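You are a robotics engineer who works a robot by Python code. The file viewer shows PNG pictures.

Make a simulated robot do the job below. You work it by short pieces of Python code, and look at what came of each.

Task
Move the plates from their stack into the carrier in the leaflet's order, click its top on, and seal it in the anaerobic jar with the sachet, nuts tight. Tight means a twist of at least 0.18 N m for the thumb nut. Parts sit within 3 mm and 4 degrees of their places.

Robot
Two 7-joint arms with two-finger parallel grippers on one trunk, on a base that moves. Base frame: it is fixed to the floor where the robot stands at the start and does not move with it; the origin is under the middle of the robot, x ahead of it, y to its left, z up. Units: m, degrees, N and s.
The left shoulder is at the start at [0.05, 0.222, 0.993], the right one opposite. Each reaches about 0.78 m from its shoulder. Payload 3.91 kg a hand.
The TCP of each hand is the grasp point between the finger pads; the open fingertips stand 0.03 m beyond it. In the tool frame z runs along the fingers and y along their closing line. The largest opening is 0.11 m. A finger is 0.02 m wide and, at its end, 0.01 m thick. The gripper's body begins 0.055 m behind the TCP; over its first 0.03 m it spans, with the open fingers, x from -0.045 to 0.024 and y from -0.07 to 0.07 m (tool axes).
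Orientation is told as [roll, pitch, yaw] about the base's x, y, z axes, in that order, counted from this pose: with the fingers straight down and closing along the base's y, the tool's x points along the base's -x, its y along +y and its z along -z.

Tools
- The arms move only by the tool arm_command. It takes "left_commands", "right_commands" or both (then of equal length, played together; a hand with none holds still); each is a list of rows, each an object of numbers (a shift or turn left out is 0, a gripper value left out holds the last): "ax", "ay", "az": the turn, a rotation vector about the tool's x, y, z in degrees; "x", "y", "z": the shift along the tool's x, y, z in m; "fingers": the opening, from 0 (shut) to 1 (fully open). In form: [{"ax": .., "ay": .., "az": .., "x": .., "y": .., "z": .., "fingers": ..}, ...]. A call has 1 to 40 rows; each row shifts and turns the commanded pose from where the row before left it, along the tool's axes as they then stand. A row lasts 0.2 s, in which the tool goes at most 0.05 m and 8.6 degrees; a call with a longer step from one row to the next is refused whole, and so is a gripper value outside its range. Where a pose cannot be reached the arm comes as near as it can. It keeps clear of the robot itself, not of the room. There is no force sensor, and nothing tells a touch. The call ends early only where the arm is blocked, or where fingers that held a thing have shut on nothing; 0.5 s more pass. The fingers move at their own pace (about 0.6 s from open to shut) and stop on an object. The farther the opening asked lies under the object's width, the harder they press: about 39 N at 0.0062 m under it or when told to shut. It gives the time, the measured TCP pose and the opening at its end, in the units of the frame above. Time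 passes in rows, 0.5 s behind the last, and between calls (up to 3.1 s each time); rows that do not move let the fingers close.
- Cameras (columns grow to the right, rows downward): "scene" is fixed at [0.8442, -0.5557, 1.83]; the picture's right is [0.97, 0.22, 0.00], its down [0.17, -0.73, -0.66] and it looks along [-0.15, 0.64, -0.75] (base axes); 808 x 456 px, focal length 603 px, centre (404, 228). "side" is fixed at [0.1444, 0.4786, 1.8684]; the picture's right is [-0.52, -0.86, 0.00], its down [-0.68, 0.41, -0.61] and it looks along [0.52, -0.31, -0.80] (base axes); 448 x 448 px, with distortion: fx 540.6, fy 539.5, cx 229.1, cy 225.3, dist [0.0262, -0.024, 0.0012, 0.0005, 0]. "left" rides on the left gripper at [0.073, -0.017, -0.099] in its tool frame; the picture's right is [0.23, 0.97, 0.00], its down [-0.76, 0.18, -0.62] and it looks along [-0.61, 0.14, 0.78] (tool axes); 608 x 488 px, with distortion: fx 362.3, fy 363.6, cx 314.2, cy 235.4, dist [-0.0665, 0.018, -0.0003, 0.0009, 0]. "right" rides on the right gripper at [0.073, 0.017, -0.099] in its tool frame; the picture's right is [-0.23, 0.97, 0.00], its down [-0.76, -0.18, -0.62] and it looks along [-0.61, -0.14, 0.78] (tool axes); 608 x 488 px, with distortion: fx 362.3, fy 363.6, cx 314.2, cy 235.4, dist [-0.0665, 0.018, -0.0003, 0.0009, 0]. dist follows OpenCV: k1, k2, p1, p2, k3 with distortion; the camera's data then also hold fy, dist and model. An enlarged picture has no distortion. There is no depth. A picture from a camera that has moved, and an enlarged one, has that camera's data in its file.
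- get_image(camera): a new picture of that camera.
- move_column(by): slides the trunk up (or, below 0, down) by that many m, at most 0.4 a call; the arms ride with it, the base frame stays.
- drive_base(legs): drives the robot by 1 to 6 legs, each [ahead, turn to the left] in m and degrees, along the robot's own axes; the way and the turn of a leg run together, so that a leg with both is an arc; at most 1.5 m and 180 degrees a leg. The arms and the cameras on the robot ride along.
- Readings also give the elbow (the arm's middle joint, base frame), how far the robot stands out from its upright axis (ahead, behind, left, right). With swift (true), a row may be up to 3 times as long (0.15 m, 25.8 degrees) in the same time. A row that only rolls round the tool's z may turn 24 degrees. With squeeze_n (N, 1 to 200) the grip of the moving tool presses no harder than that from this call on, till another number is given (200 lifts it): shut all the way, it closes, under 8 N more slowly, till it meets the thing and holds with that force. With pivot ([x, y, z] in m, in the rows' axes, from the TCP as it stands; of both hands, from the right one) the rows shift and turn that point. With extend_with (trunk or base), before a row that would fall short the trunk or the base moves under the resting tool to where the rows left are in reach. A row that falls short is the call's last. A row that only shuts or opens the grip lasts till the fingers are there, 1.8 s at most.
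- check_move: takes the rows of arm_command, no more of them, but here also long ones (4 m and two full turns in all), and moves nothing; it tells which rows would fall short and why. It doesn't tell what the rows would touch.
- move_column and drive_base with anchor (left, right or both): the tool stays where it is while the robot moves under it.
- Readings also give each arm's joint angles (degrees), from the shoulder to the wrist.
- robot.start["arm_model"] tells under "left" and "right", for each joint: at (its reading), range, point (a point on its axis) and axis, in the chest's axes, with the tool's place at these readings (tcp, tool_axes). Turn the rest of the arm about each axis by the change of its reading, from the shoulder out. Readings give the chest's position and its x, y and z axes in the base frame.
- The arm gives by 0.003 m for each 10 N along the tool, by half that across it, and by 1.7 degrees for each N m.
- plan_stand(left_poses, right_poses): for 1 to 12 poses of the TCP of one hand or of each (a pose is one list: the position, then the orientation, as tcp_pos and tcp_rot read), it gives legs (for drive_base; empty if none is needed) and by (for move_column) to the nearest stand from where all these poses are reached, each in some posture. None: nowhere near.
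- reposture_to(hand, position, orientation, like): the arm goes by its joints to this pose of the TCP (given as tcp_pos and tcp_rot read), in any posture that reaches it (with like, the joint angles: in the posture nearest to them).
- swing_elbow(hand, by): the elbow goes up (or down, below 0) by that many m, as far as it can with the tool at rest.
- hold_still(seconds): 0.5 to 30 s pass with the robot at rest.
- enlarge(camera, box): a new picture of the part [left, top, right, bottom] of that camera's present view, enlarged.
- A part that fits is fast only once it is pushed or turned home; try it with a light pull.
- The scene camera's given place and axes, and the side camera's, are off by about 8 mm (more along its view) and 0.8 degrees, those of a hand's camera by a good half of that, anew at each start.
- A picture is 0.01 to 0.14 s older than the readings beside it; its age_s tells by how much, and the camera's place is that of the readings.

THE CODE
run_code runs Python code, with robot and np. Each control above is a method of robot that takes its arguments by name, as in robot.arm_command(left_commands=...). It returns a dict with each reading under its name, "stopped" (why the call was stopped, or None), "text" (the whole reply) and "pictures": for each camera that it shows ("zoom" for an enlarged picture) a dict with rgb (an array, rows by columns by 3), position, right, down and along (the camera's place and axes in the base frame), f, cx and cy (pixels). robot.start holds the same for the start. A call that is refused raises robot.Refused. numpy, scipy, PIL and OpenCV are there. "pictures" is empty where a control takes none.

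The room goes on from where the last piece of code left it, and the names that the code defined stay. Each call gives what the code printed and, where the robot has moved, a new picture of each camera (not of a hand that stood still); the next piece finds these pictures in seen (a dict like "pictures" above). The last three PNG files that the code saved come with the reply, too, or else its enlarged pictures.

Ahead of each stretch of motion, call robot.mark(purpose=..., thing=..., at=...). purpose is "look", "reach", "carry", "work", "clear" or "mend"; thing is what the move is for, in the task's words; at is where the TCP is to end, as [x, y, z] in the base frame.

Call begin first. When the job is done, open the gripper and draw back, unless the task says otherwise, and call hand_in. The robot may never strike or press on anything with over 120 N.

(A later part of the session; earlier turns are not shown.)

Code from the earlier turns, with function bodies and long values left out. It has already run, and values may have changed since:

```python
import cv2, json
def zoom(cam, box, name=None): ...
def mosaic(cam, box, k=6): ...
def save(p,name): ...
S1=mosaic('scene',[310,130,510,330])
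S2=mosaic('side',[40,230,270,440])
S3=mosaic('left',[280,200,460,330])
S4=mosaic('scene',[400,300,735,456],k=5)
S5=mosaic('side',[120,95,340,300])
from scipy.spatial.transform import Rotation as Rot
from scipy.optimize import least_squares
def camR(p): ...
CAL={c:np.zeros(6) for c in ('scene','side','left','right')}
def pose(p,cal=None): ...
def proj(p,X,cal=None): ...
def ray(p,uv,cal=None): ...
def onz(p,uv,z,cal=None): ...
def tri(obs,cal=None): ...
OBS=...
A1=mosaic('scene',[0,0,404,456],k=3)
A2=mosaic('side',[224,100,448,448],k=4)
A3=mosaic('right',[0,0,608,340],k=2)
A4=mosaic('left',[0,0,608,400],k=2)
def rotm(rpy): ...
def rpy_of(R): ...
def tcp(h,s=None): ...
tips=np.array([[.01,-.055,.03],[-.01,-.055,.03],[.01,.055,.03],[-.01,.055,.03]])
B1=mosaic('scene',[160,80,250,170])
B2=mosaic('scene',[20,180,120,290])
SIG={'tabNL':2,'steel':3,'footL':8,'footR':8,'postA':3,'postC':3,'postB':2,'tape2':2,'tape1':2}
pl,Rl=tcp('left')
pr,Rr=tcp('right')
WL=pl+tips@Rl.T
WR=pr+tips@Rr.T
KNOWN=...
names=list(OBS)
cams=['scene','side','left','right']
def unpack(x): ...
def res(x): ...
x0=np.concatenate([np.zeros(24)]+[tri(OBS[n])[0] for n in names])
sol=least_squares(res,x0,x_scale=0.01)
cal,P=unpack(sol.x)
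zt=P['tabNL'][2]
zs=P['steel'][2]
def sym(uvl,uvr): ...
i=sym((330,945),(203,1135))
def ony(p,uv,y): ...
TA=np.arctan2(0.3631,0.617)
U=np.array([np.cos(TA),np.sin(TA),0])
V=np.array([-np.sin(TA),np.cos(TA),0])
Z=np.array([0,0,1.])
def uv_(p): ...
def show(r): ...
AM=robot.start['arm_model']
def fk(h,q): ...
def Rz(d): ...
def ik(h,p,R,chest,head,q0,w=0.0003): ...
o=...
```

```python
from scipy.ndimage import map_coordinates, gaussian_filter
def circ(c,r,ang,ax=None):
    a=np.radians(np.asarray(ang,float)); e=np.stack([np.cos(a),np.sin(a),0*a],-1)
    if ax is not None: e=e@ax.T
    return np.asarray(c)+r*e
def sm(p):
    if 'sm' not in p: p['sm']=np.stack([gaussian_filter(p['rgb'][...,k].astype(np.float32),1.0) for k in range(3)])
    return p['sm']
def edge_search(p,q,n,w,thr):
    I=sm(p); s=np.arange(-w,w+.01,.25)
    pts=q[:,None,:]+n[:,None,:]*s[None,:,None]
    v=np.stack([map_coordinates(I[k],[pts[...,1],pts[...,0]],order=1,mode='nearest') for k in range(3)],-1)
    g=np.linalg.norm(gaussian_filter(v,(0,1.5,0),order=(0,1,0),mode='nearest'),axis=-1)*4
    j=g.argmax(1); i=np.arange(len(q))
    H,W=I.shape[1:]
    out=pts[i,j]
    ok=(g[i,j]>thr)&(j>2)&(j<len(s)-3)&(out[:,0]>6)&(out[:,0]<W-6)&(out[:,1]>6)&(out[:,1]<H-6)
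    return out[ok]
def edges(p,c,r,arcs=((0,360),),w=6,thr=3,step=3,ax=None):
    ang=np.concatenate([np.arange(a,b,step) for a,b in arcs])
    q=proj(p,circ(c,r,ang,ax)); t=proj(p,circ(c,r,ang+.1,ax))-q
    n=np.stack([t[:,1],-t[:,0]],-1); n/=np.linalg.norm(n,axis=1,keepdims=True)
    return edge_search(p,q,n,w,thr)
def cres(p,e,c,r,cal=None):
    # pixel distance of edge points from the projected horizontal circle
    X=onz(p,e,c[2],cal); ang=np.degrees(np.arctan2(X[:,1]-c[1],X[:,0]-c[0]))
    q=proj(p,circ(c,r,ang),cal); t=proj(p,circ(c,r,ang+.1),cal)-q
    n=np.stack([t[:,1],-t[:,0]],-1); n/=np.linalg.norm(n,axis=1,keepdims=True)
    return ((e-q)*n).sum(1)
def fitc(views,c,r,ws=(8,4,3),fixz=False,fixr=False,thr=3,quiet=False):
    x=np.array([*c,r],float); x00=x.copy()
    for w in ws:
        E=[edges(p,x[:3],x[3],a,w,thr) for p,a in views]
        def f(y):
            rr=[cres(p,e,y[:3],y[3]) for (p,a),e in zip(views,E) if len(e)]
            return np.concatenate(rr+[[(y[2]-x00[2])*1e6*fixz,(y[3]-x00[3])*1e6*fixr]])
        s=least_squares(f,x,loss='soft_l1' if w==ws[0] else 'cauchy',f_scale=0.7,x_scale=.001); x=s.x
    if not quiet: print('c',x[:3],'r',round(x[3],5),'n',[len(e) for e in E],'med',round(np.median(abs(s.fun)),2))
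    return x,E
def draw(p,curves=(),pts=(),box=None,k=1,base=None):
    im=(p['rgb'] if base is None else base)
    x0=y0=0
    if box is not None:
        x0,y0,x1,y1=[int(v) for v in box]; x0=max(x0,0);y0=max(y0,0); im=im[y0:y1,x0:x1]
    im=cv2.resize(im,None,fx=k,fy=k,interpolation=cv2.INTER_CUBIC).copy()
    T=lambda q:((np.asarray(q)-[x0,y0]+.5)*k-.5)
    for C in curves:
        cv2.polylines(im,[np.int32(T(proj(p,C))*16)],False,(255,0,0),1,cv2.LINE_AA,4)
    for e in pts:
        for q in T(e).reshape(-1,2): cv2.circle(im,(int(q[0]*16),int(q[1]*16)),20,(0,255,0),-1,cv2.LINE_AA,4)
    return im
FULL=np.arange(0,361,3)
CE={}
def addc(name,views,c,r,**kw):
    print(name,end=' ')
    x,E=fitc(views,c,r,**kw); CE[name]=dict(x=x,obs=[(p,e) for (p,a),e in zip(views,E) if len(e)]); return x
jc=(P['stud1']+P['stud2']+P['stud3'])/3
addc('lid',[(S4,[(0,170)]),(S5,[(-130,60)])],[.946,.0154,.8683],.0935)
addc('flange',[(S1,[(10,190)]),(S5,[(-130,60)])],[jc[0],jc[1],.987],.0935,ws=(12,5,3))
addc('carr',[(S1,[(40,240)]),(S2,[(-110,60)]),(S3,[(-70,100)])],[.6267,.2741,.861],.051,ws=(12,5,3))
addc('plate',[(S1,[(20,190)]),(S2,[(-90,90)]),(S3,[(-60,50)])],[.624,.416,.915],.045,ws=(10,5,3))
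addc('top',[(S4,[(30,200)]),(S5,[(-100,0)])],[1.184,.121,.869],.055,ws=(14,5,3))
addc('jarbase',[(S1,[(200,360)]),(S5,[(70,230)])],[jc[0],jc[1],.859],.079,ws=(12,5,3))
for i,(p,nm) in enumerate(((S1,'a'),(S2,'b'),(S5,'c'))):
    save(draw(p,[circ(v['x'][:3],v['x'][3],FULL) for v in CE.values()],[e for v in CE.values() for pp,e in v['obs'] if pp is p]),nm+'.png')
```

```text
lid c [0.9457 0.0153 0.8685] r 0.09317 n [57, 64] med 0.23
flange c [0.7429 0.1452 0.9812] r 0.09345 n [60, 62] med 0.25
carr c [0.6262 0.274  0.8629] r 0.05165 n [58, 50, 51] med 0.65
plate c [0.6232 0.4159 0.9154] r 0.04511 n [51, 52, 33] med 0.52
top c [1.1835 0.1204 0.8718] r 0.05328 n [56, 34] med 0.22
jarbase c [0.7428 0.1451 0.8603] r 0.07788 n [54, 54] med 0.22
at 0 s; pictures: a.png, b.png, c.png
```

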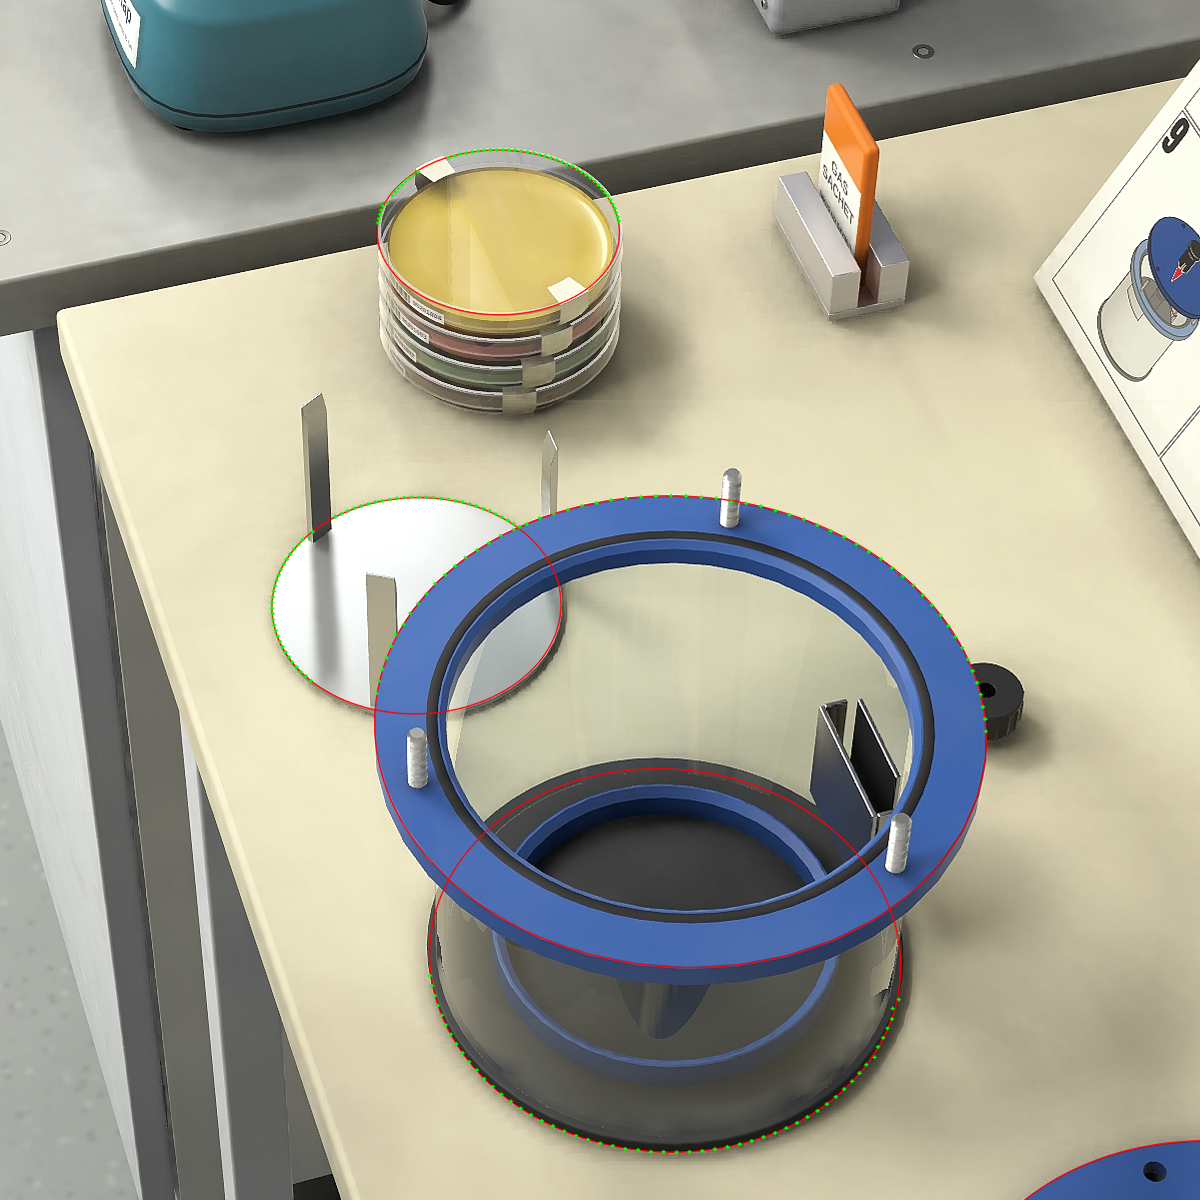

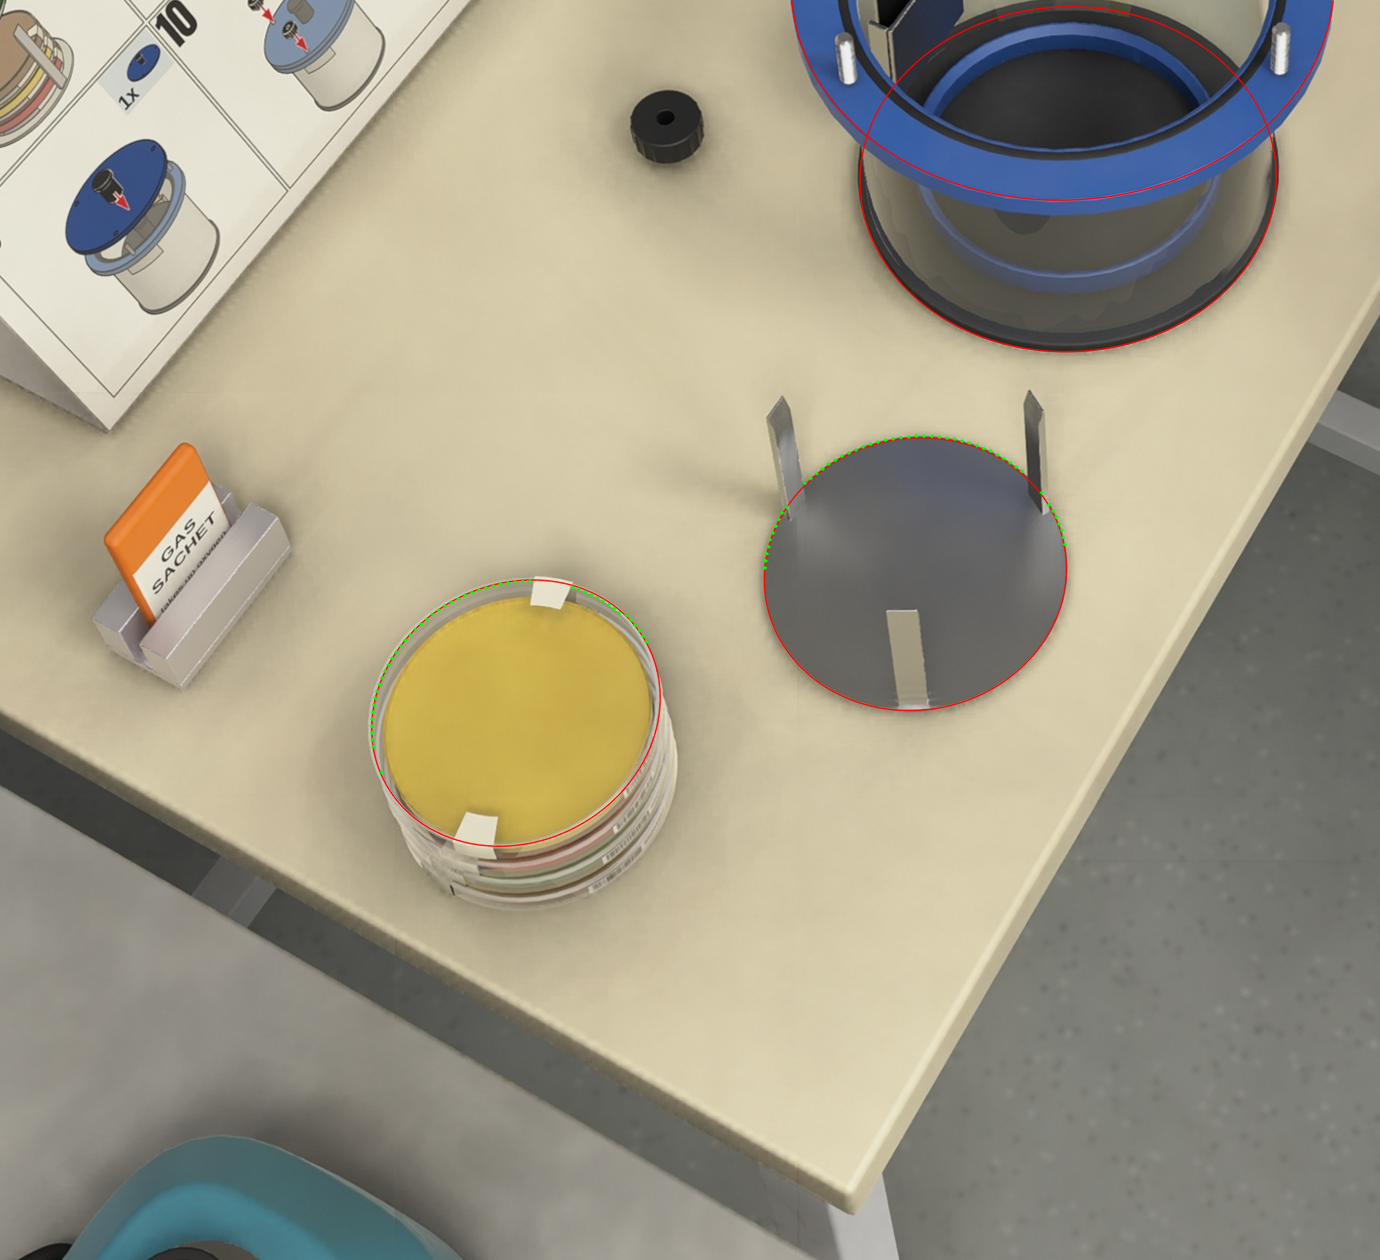

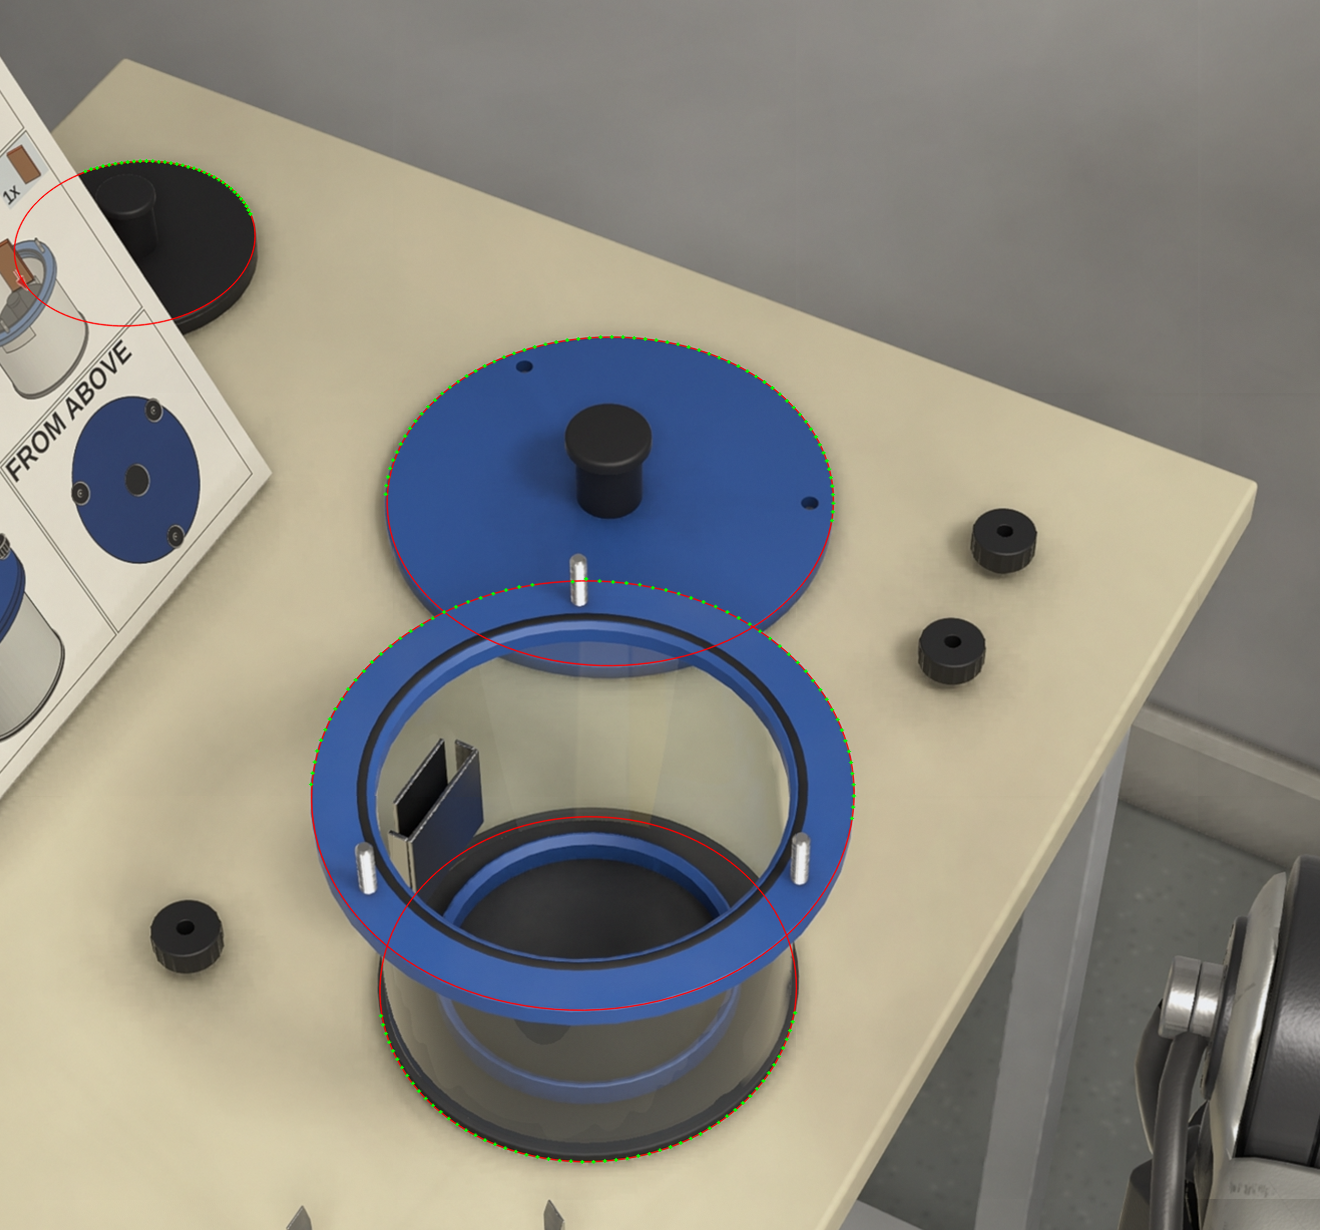

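```python
robot.mark(purpose='reach',thing='plates in their stack',at=[0.60,0.44,1.33])
r=robot.move_column(by=0.16); print(r['text'])
if not r['stopped']:
    r=robot.drive_base(legs=[[0.056,0],[0.354,30.5]]); print(r['text'])
st=r
```

```text
t: 2.5
left_tcp_pos: [0.3551, 0.1912, 1.3339]
left_tcp_rot: [0.0, 0.1, 0.1]
left_opening: 0.1098
left_joint angles: [155.1, 31.8, -114.1, 77.6, 140.3, -115.1, 45.6]
left_elbow: [0.1656, 0.3653, 1.3866]
right_tcp_pos: [0.2641, -0.0889, 1.3386]
right_tcp_rot: [0.1, -0.1, -0.1]
right_opening: 0.1099
right_joint angles: [149.5, 25.6, -88.8, 86.9, -33.5, 115.0, -104.4]
right_elbow: [0.1912, -0.3334, 1.3919]
trunk travel left (down, up): [-0.395, 0.088]
robot x, y, heading: [-0.0022, 0.0009, -0.1]
stands out: [0.404, 0.293, 0.437, 0.393]
chest position: [-0.0001, -0.0007, 1.1517]
chest axes: [[1.0, 0.0, -0.0001], [0.0, 1.0, 0.0], [0.0001, 0.0, 1.0]]
t: 5.8
left_tcp_pos: [0.5949, 0.438, 1.3336]
left_tcp_rot: [0.0, 0.0, 30.9]
left_opening: 0.1098
left_joint angles: [155.0, 31.8, -114.0, 77.4, 140.2, -115.2, 45.4]
left_elbow: [0.3467, 0.4901, 1.384]
right_tcp_pos: [0.6598, 0.1499, 1.3409]
right_tcp_rot: [0.1, 0.0, 30.9]
right_opening: 0.1099
right_joint angles: [149.5, 25.4, -88.7, 86.5, -33.5, 115.2, -104.4]
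right_elbow: [0.7208, -0.0935, 1.3921]
trunk travel left (down, up): [-0.395, 0.088]
robot x, y, heading: [0.3877, 0.0902, 30.9]
stands out: [0.404, 0.293, 0.436, 0.393]
chest position: [0.3882, 0.0905, 1.1531]
chest axes: [[0.8588, 0.5123, 0.0002], [-0.5123, 0.8588, 0.0001], [-0.0001, -0.0002, 1.0]]
at 6 s; pictures: scene, right, left, side
```

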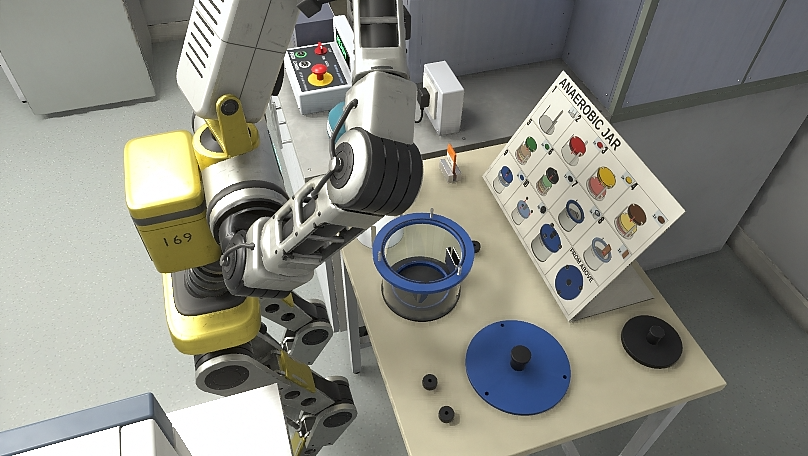

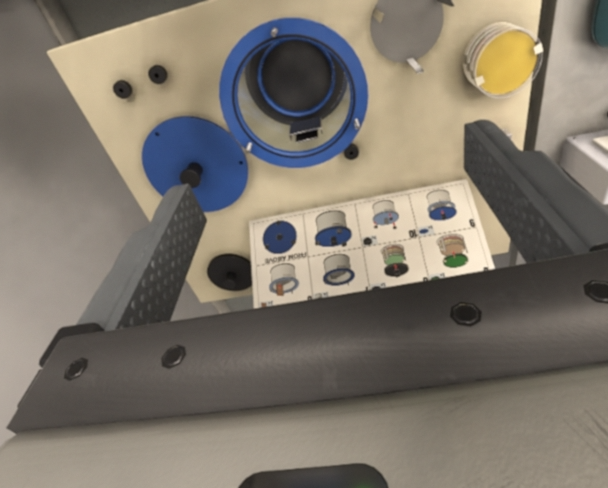

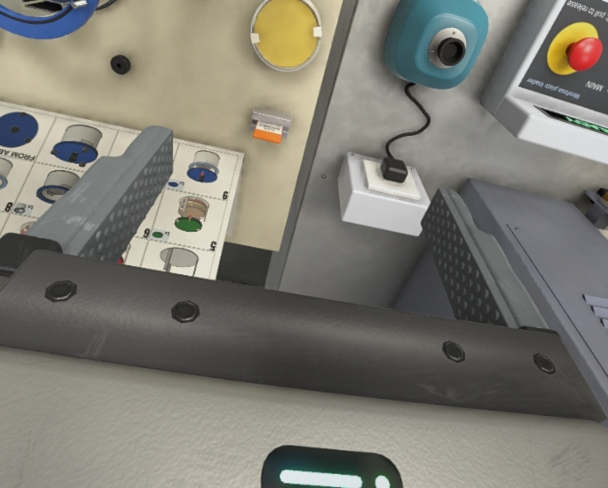

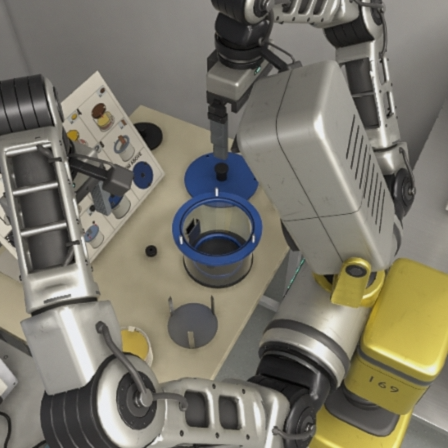

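```python
SNAPS={}
def snap(cam,box=None,k=3,name=None):
    if box is None: box=[0,0,608,340]
    p=mosaic(cam,box,k); p['cam']=cam
    if cam in('left','right'):
        p['tcp']=tcp(cam); p['t']=st['t']; p['open']=st[cam+'_opening']
        a,R=p['tcp']; print(cam,'cam in tool',R.T@(p['position']-a),np.degrees(Rot.from_matrix(R.T@camR(p)).as_rotvec()))
    if name: SNAPS[name]=p
    return p
for h,A in (('left',A4),('right',A3)):
    a,R=tcp(h,robot.start); print(h,R.T@(A['position']-a),np.degrees(Rot.from_matrix(R.T@camR(A)).as_rotvec()))
R1_=snap('right',name='R1'); L1_=snap('left',name='L1')
for p,nm in ((R1_,'a'),(L1_,'b')):
    save(draw(p,[circ(v['x'][:3],v['x'][3],FULL) for v in CE.values()],[proj(p,P[n]) for n in P if n not in('steel','footL','footR')]),nm+'.png')
```

```text
left [ 0.073  -0.017  -0.0994] [-32.6565 -25.7758  73.7338]
right [ 0.0712  0.0189 -0.0978] [-27.3514 -34.4717  98.7336]
right cam in tool [ 0.0721  0.0168 -0.0968] [-27.3729 -34.6089  98.8513]
left cam in tool [ 0.0729 -0.017  -0.1006] [-32.5987 -25.9263  73.7502]
at 6 s; pictures: a.png, b.png
```

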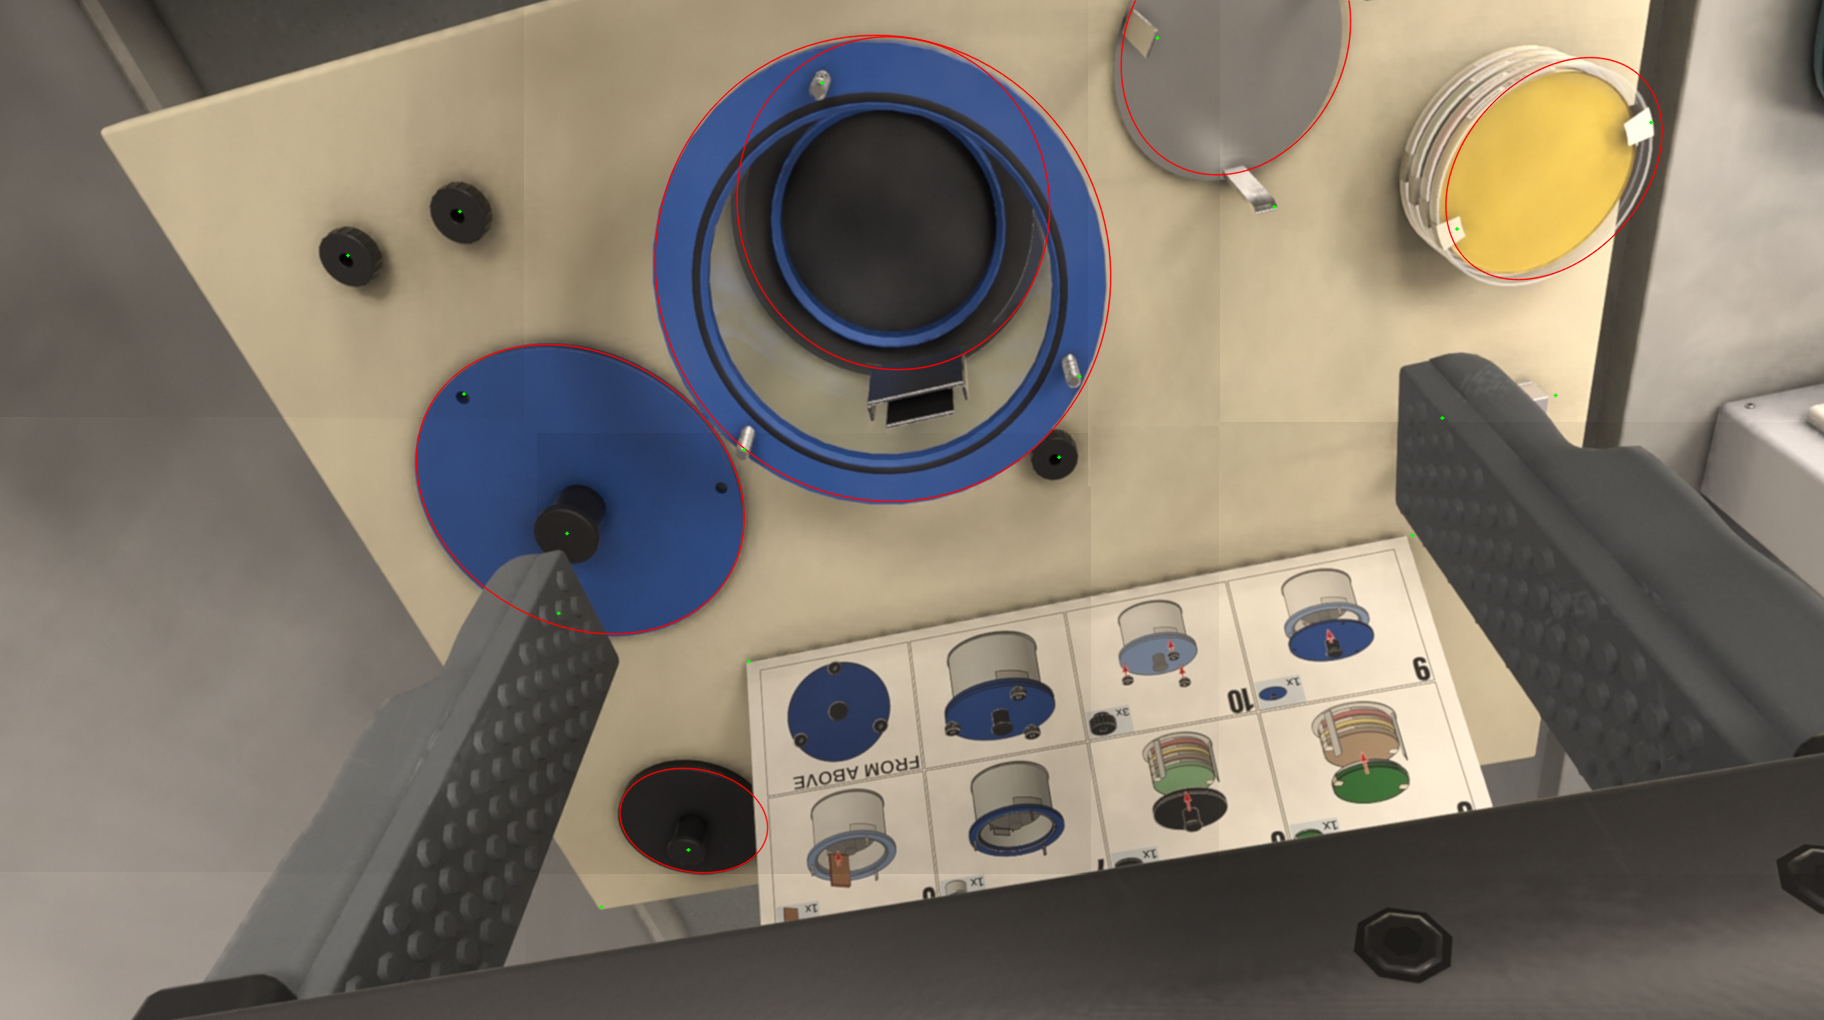

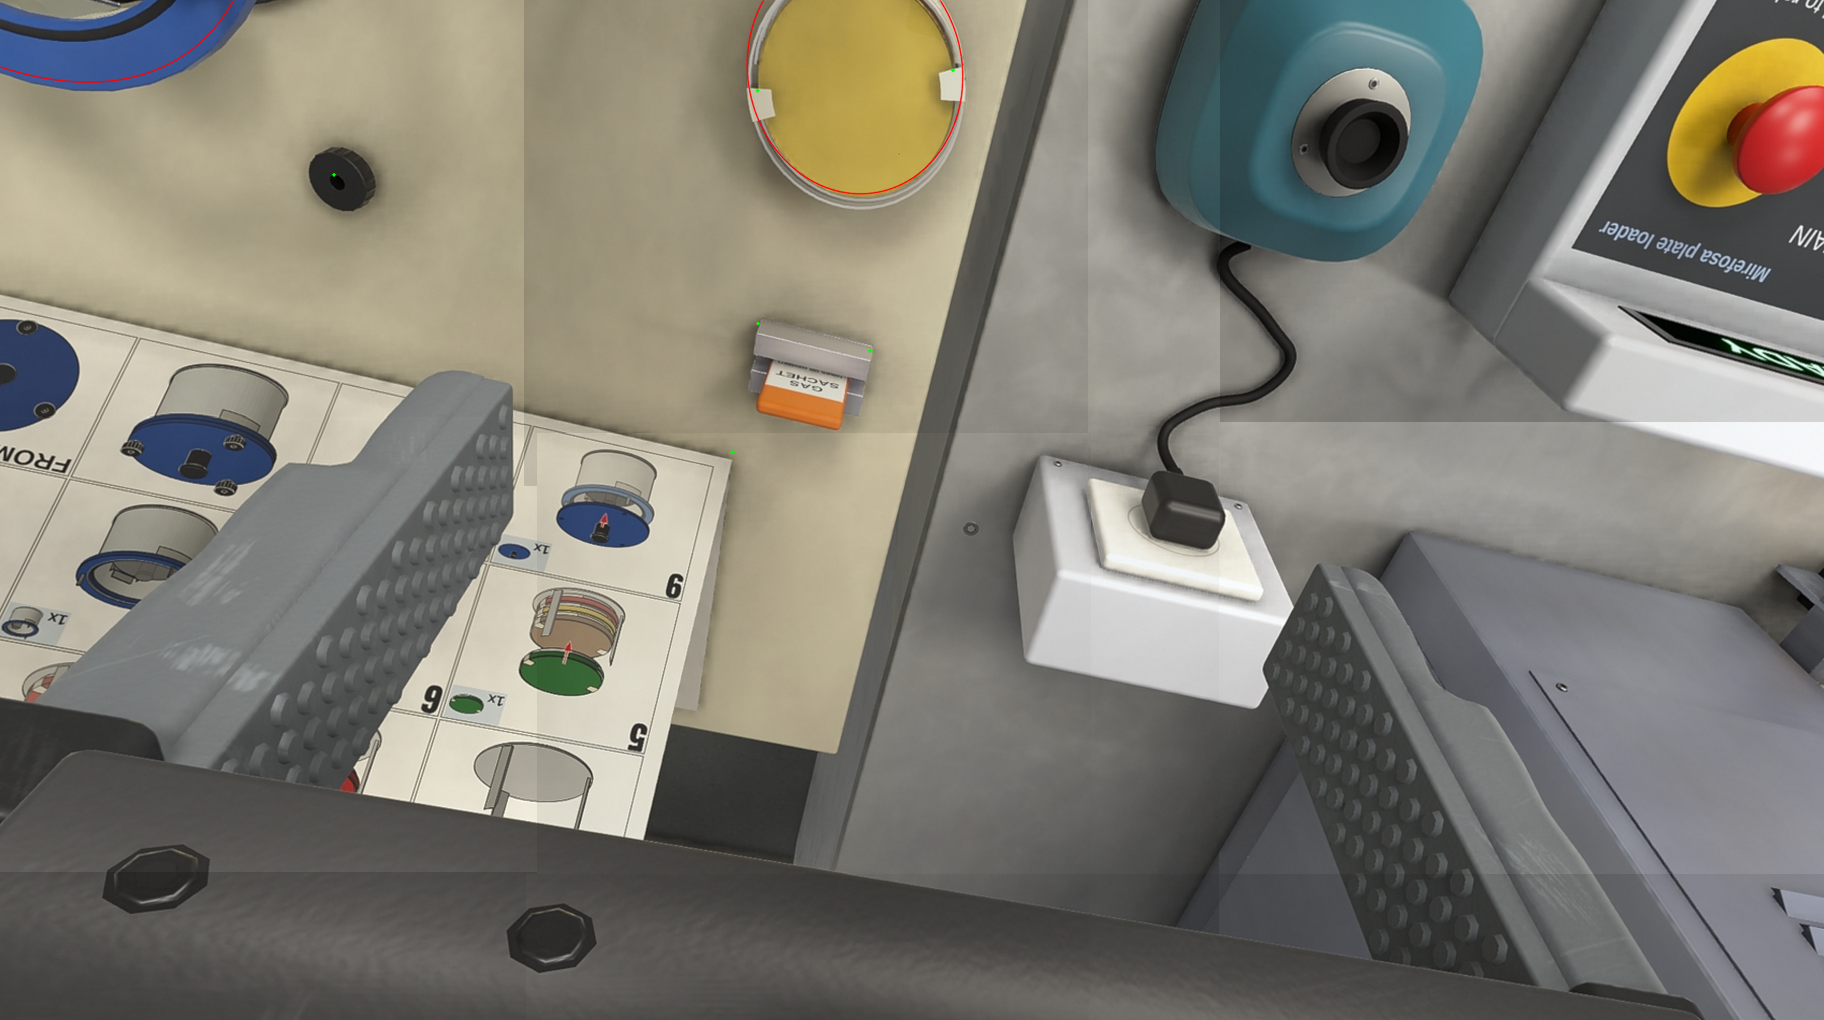

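```python
from scipy.sparse import lil_matrix
MOUNT={'left':(np.array([.073,-.017,-.099]),Rot.from_rotvec(np.radians([-32.63,-25.85,73.74])).as_matrix()),
       'right':(np.array([.073,.017,-.099]),Rot.from_rotvec(np.radians([-27.36,-34.54,98.79])).as_matrix())}
def settool(p):
    a,R=p['tcp']; m,M=MOUNT[p['cam']]
    R2=camR(p)@M.T; a2=p['position']-R2@m
    Rm=Rot.from_matrix([R,R2]).mean().as_matrix()
    p['tool']=((a+a2)/2,Rm); p['key']=(p['cam'],p['t']); CAL.setdefault(p['key'],np.zeros(6))
for p in (S3,A4,A3): p['tcp']=tcp(p['cam'],robot.start); p['t']=0.0
for p in (S3,A4,A3,R1_,L1_): settool(p)
def toolpose(p,cal=None):
    k=(cal or CAL)[p['key']]; a,R=p['tool']
    return a+k[:3],Rot.from_rotvec(k[3:]).as_matrix()@R
def mount(h,cal=None):
    c=(cal or CAL)[h]; m,M=MOUNT[h]
    return m+M@c[:3],M@Rot.from_rotvec(c[3:]).as_matrix()
def pose(p,cal=None):
    if p.get('intool'): return mount(p['cam'],cal)
    if 'tool' in p:
        a,R=toolpose(p,cal); m,M=mount(p['cam'],cal)
        return a+R@m,R@M
    c=(cal or CAL)[p['cam']]
    if 'R' not in p: p['R']=camR(p)
    R=p['R']
    return np.array(p['position'])+R@c[:3], R@Rot.from_rotvec(c[3:]).as_matrix()
def intool(p): q=dict(p); q['intool']=True; q.pop('key',None); return q
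def snap(cam,box=None,k=3,name=None):
    if box is None: box=[0,0,608,340]
    p=mosaic(cam,box,k); p['cam']=cam
    if cam in('left','right'):
        p['tcp']=tcp(cam); p['t']=st['t']; p['open']=st[cam+'_opening']; settool(p)
    if name: SNAPS[name]=p
    return p
PT={n:dict(x=P[n].copy(),obs=[(p,np.array(uv,float),SIG.get(n,1)) for p,uv in OBS[n]]) for n in OBS}
def addp(n,p,uv,s=1):
    PT.setdefault(n,dict(x=None,obs=[]))['obs'].append((p,np.array(uv,float),s))
    if PT[n]['x'] is None and len(PT[n]['obs'])>1: PT[n]['x']=tri([o[:2] for o in PT[n]['obs']])[0]
def sheet(items,half=25,k=5,cols=6):
    ims=[]
    for p,uv in items:
        x,y=int(round(uv[0])),int(round(uv[1]))
        im=draw(p,[],[np.array(uv,float)],[x-half,y-half,x+half,y+half],k)
        o=np.zeros((2*half*k,2*half*k,3),np.uint8); o[:im.shape[0],:im.shape[1]]=im[:2*half*k,:2*half*k]
        o=(255*(o/255.)**.7).astype(np.uint8)
        cv2.putText(o,'%.1f,%.1f'%tuple(uv),(3,14),0,.5,(255,0,0),1); ims.append(o)
    while len(ims)%cols: ims.append(np.zeros_like(ims[0]))
    return np.vstack([np.hstack(ims[i:i+cols]) for i in range(0,len(ims),cols)])
NEW=[('nutA',R1_,(457,215)),('nutB',R1_,(346,259)),('nutC',R1_,(1055,459)),('hole1',R1_,(462,397)),('hole3',R1_,(721,488)),('hole3',S4,(512,126.5)),
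('stud1',R1_,(819,90)),('stud2',R1_,(1074,379)),('stud3',R1_,(743,451)),('lidknob',R1_,(566,535)),('tabFR',R1_,(600,909)),('tabNR',R1_,(102,133)),('tabNR',S5,(1255,484)),
('tape1',R1_,(1450,233)),('tape2',R1_,(1639,127)),('tape1',L1_,(762,104)),('tape2',L1_,(951,85)),('nutC',L1_,(337,182)),('screw2',L1_,(970.5,528.5)),('screw2',S1,(923,51)),
('hold1',L1_,(754,336)),('hold2',L1_,(870,362)),
('frL',L1_,(713,466)),('frL',R1_,(1399,548)),('frL',S2,(113,397)),('frL',S1,(1053,278)),('frR',R1_,(759,669)),('frR',S5,(252,474)),('frR',S4,(842,77)),('topknob',R1_,(686,851))]
FING=[(L1_,(512,384)),(L1_,(513,509)),(L1_,(1321,564)),(L1_,(1262,668)),(R1_,(560,549)),(R1_,(619,660)),(R1_,(1400,367)),(R1_,(1396,501))]
save(sheet([n[1:] for n in NEW]),'a.png'); save(sheet(FING,half=40,k=4,cols=4),'b.png')
```

```text
at 6 s; pictures: a.png, b.png
```

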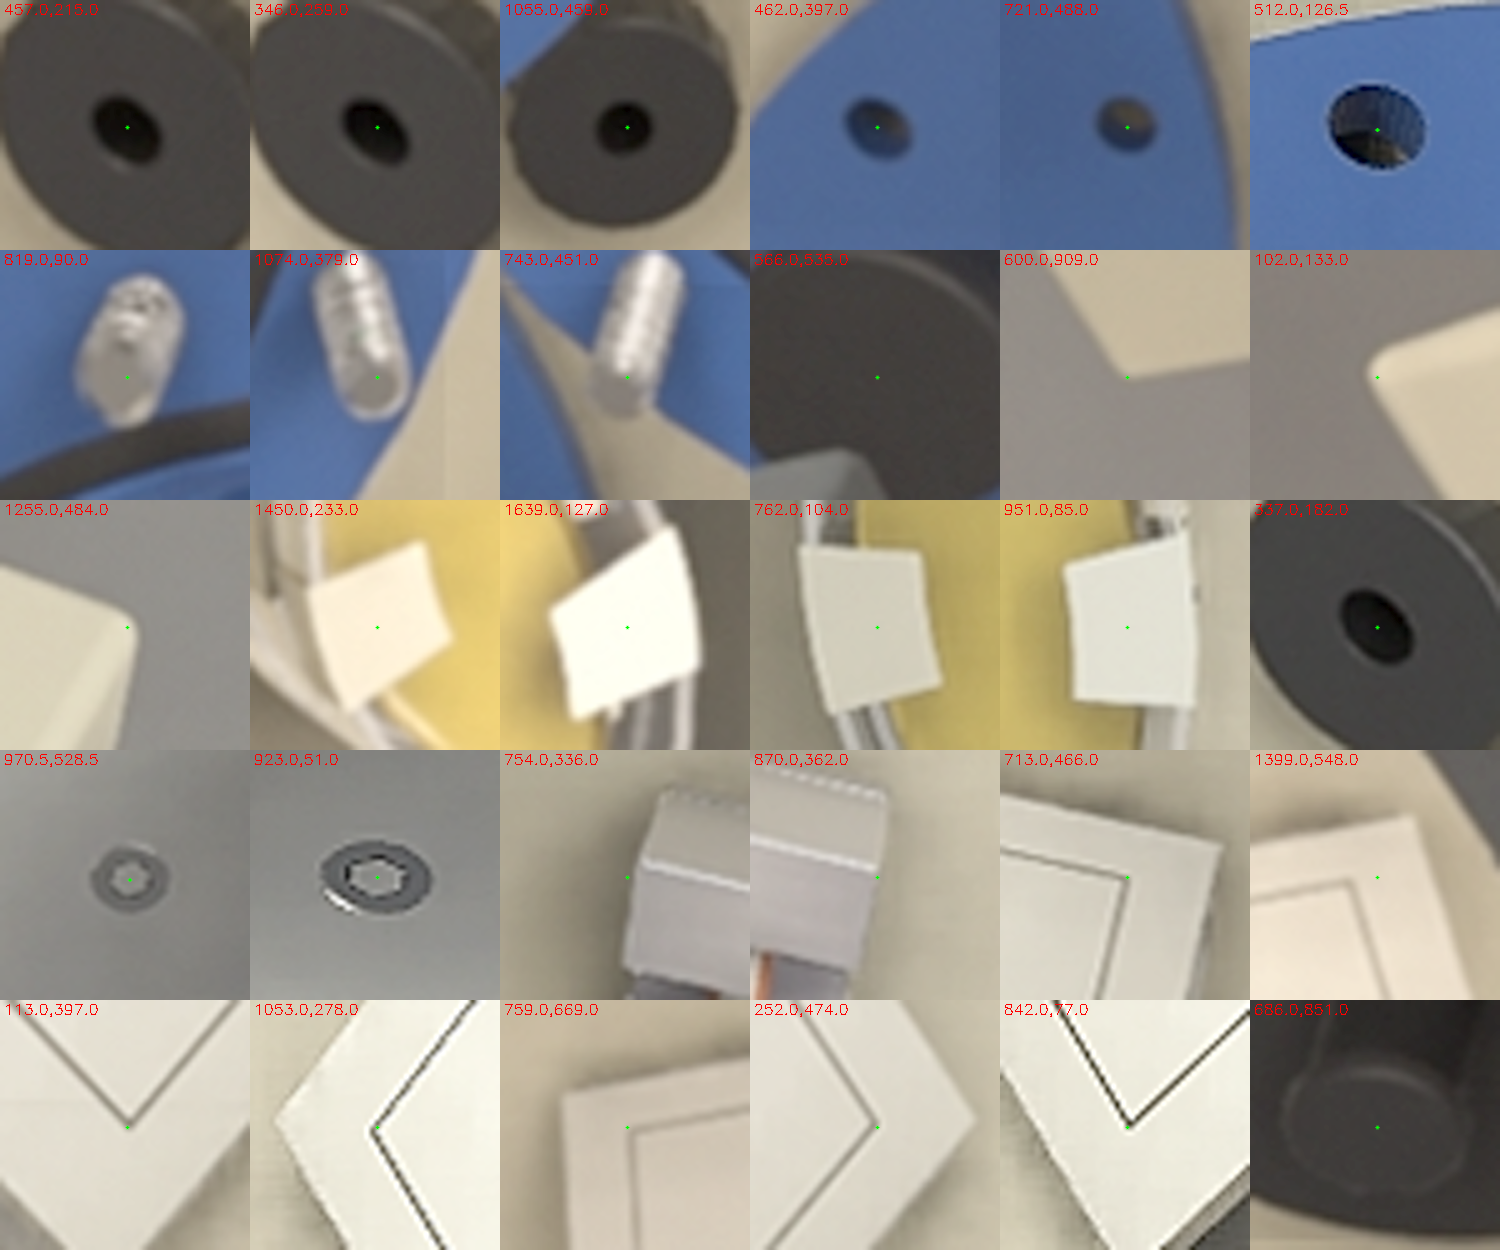

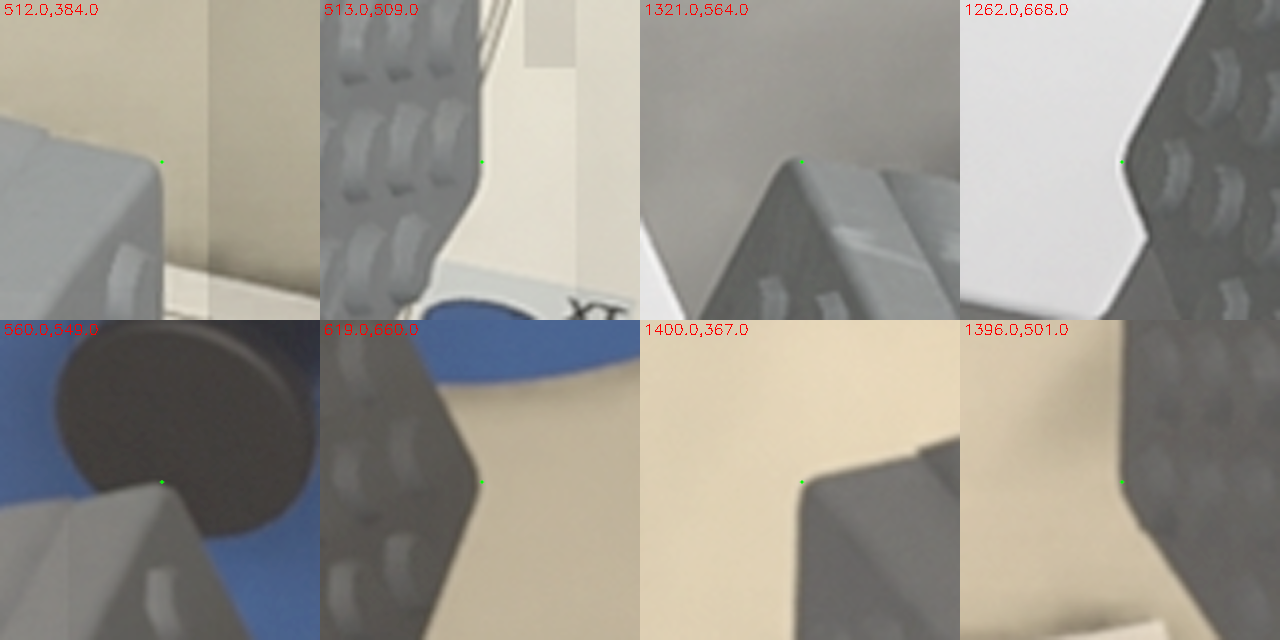

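```python
fix={('nutA',id(R1_)):(457,215.5),('nutB',id(R1_)):(345.8,260),('nutC',id(R1_)):(1054.5,459.2),('stud1',id(R1_)):(818,91),('stud2',id(R1_)):(1073,380),('stud3',id(R1_)):(741.5,452),
     ('hold1',id(L1_)):(756.8,332.5),('hold2',id(L1_)):(870,360),('frL',id(R1_)):(1393.3,548.6),('frL',id(S1)):(1052,278.7),('frR',id(R1_)):(759.6,670.4),('hole3',id(R1_)):(721,487.4),('tape1',id(L1_)):(760.5,103.5),('tape1',id(R1_)):(1450,232)}
for n,p,uv in NEW: addp(n,p,fix.get((n,id(p)),uv),{'tabFR':2,'tabNR':2,'lidknob':2,'topknob':2,'tape1':1.5,'tape2':1.5,'stud1':1.5,'stud2':1.5,'stud3':1.5}.get(n,.7))
FOBS=[(intool(L1_),np.array([(512.5,384.5),(512.5,516),(1318.5,562),(1261.5,668)])),(intool(R1_),np.array([(561.5,548.5),(619,660),(1400,367),(1395.5,502)]))]
FG=np.array([.009,.056,.03])
KOBS=[(B1,(416,208),A4,[0,.056,.03],3),(B2,(478,198),A3,[0,.056,.03],4)]
def addview(n,p,arcs,w=10,thr=3):
    x=CE[n]['x']; y,E=fitc([(p,arcs)],x[:3],x[3],ws=(w,4,3),fixr=True,fixz=(sum(b-a for a,b in arcs)<150),thr=thr,quiet=True)
    print(n,'shift mm',np.round((y-x)*1000,2),len(E[0]),'med',np.round(np.median(abs(cres(p,E[0],y[:3],y[3]))),2)); CE[n]['obs'].append((p,E[0]))
SAMEZ=[['nutA','nutB','nutC'],['hole1','hole2','hole3'],['stud1','stud2','stud3'],['tabNL','tabFR','tabNR'],['leafR','leafL'],['frL','frR'],['postA','postB','postC'],['tape1','tape2']]
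def BA(verbose=True,nmax=14):
    keys=list(CAL); pn=[n for n in PT if PT[n]['x'] is not None]; cn=list(CE)
    idx={};i=0
    for k in keys: idx['k',k]=np.arange(i,i+6); i+=6
    for n in pn: idx['p',n]=np.arange(i,i+3); i+=3
    for n in cn: idx['c',n]=np.arange(i,i+4); i+=4
    idx['f']=np.arange(i,i+3); i+=3
    x=np.concatenate([CAL[k] for k in keys]+[PT[n]['x'] for n in pn]+[CE[n]['x'] for n in cn]+[FG])
    blocks=[]
    def ck(p): return [p['cam']]+([p['key']] if 'key' in p else [])
    def blk(label,ks,oth,fn,rob=True):
        ii=np.concatenate([idx['k',k] for k in ks]+[idx[o] for o in oth]); nk=len(ks)
        blocks.append((label,ii,lambda y:np.ravel(fn({k:y[6*j:6*j+6] for j,k in enumerate(ks)},y[6*nk:])),rob))
    for k in keys:
        s=np.array([.005,.005,.008,.012,.012,.012])*(1 if k in('scene','side') else .6) if isinstance(k,str) else np.array([.0005]*3+[.0011]*3)
        blk(('prior',k),[k],[],lambda c,y,k=k,s=s:c[k]/s,False)
    blk('fg',[],['f'],lambda c,y:(y-[.009,.0558,.03])/[.001,.0007,.0003],False)
    for p,uv in FOBS:
        blk(('fing',p['cam']),[p['cam']],['f'],lambda c,y,p=p,uv=uv:(proj(p,np.sign(tips)*(y+[0,(p['open']-.11)/2,0]),c)-uv)/1.5)
    for p,uv,hp,X,s in KOBS:
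        blk('known',[p['cam'],hp['key']],[],lambda c,y,p=p,uv=uv,hp=hp,X=X,s=s:(proj(p,toolpose(hp,c)[0]+toolpose(hp,c)[1]@X,c)-uv)/s)
    for n in pn:
        for p,uv,s in PT[n]['obs']: blk((n,p['cam'],p.get('t')),ck(p),[('p',n)],lambda c,y,p=p,uv=uv,s=s:(proj(p,y,c)-uv)/s)
    for g in SAMEZ:
        for a in g[1:]: blk(('z',a),[],[('p',g[0]),('p',a)],lambda c,y:[(y[2]-y[5])/.0002])
    for n in cn:
        for p,e in CE[n]['obs']:
            e=e[np.unique(np.linspace(0,len(e)-1,nmax).astype(int))]
            blk((n,p['cam'],p.get('t')),ck(p),[('c',n)],lambda c,y,p=p,e=e:cres(p,e,y[:3],y[3],c)/1.2)
    for it in range(6):
        H=np.eye(len(x))*1e2; g=np.zeros(len(x)); cost=0; bad=[]
        for lab,ii,fn,rob in blocks:
            y=x[ii]; r=fn(y); J=np.stack([(fn(y+1e-6*np.eye(len(y))[j])-r)/1e-6 for j in range(len(y))],1)
            w=1/np.sqrt(1+(r/1.5)**2) if rob else np.ones(len(r))
            H[np.ix_(ii,ii)]+=J.T@(J*w[:,None]); g[ii]+=J.T@(w*r); cost+=(w*r*r).sum()
            if np.sqrt((r*r).mean())>2: bad.append((lab,round(float(np.sqrt((r*r).mean())),1)))
        d=-np.linalg.solve(H,g); x=x+d
        if abs(d).max()<5e-5: break
    sd=np.sqrt(np.diag(np.linalg.inv(H)))
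    for k in keys: CAL[k]=x[idx['k',k]]
    for n in pn: PT[n]['x']=x[idx['p',n]]
    for n in cn: CE[n]['x']=x[idx['c',n]]
    FG[:]=x[idx['f']]
    print('cost',round(cost,1),'it',it,'bad',bad,'FG',FG)
    if verbose:
        for k in keys[:4]+keys[4:][-4:]: print(k,np.round(CAL[k][:3]*1000,2),np.round(np.degrees(CAL[k][3:]),2),'sd',np.round(sd[idx['k',k]][:3]*1000,2),np.round(np.degrees(sd[idx['k',k]][3:]),2))
        for n in cn: print(n,CE[n]['x'],np.round(sd[idx['c',n]]*1000,2))
import time; t0=time.time()
BA(False)
addview('lid',R1_,[(-100,-45),(0,60)]); addview('flange',R1_,[(0,360)]); addview('carr',R1_,[(20,130)]); addview('top',R1_,[(-90,40)])
BA(); print(time.time()-t0)
for n in PT: print(n,PT[n]['x'])
```

```text
cost 78.5 it 3 bad [] FG [0.0096 0.0555 0.03  ]
lid shift mm [-0.25  0.13  0.    0.  ] 34 med 0.04
flange shift mm [ 0.05 -0.02 -0.2   0.  ] 120 med 0.25
carr shift mm [ 0.24 -0.05 -0.   -0.  ] 36 med 0.14
top shift mm [-0.69  0.06  0.    0.  ] 44 med 0.13
cost 87.6 it 3 bad [] FG [0.0096 0.0555 0.03  ]
scene [ 2.54 -0.97 -5.52] [ 0.48  1.13 -0.18] sd [1.66 1.45 1.9 ] [0.07 0.08 0.08]
side [-2.64  1.15 -1.35] [0.37 0.1  0.02] sd [1.66 1.34 1.48] [0.07 0.1  0.07]
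left [ 2.36  1.23 -4.05] [ 0.01  0.23 -0.35] sd [0.35 0.35 0.89] [0.1  0.11 0.07]
right [-4.47  2.21  0.91] [-0.13  0.15  0.25] sd [0.32 0.34 0.86] [0.1  0.1  0.07]
('left', 0.0) [ 0.49  0.11 -0.13] [-0.   -0.04 -0.02] sd [0.44 0.43 0.45] [0.06 0.06 0.05]
('right', 0.0) [-0.15 -0.21  0.01] [-0. -0.  0.] sd [0.48 0.48 0.48] [0.06 0.06 0.06]
('right', 5.8) [-0.19  0.1   0.2 ] [ 0.01  0.01 -0.01] sd [0.45 0.44 0.45] [0.06 0.06 0.06]
('left', 5.8) [-0.18 -0.03 -0.09] [-0.02  0.03  0.02] sd [0.46 0.46 0.47] [0.06 0.06 0.06]
lid [0.9481 0.017  0.8648 0.0938] [1.15 0.99 1.41 0.27]
flange [0.7444 0.1473 0.9787 0.094 ] [0.76 0.65 1.15 0.22]
carr [0.6277 0.2765 0.8602 0.0521] [0.72 0.67 1.31 0.15]
plate [0.6246 0.4195 0.9131 0.045 ] [0.74 0.78 1.3  0.18]
top [1.1874 0.1225 0.868  0.0538] [1.66 1.24 1.58 0.36]
jarbase [0.7444 0.1472 0.8578 0.0785] [0.81 0.71 1.34 0.24]
0.6400938034057617
tabNL [0.4549 0.3946 0.8554]
tabFR [1.3175 0.0669 0.8554]
nutA [ 0.8003 -0.0552  0.8748]
nutB [ 0.8384 -0.1073  0.8748]
nutC [0.8333 0.2697 0.8747]
hole1 [ 0.9005 -0.0524  0.8648]
hole2 [1.032  0.0102 0.8648]
stud1 [0.6718 0.105  1.0002]
stud2 [0.7438 0.232  1.0002]
stud3 [0.8179 0.1057 1.0001]
leafR [1.0359 0.1319 0.8618]
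leafL [0.8225 0.495  0.8618]
lidknob [0.9482 0.017  0.901 ]
topknob [1.1879 0.1229 0.8951]
hold1 [0.7471 0.4575 0.8809]
hold2 [0.7176 0.5085 0.8805]
postA [0.6286 0.2264 0.9294]
postB [0.5842 0.3012 0.9294]
postC [0.671  0.3021 0.9294]
tape1 [0.6565 0.3928 0.9129]
tape2 [0.594  0.4466 0.9129]
steel [ 0.5513 -0.1277  0.893 ]
screw [0.4217 0.4286 0.8567]
footL [ 0.5096  0.3892 -0.0097]
footR [ 0.8334 -0.1692  0.0072]
hole3 [0.9122 0.0931 0.8648]
tabNR [ 0.8195 -0.2255  0.8554]
screw2 [0.7592 0.6267 0.8571]
frL [0.8295 0.4888 0.8683]
frR [1.0331 0.1413 0.8683]
at 6 s; pictures: none, as the robot has not moved
```

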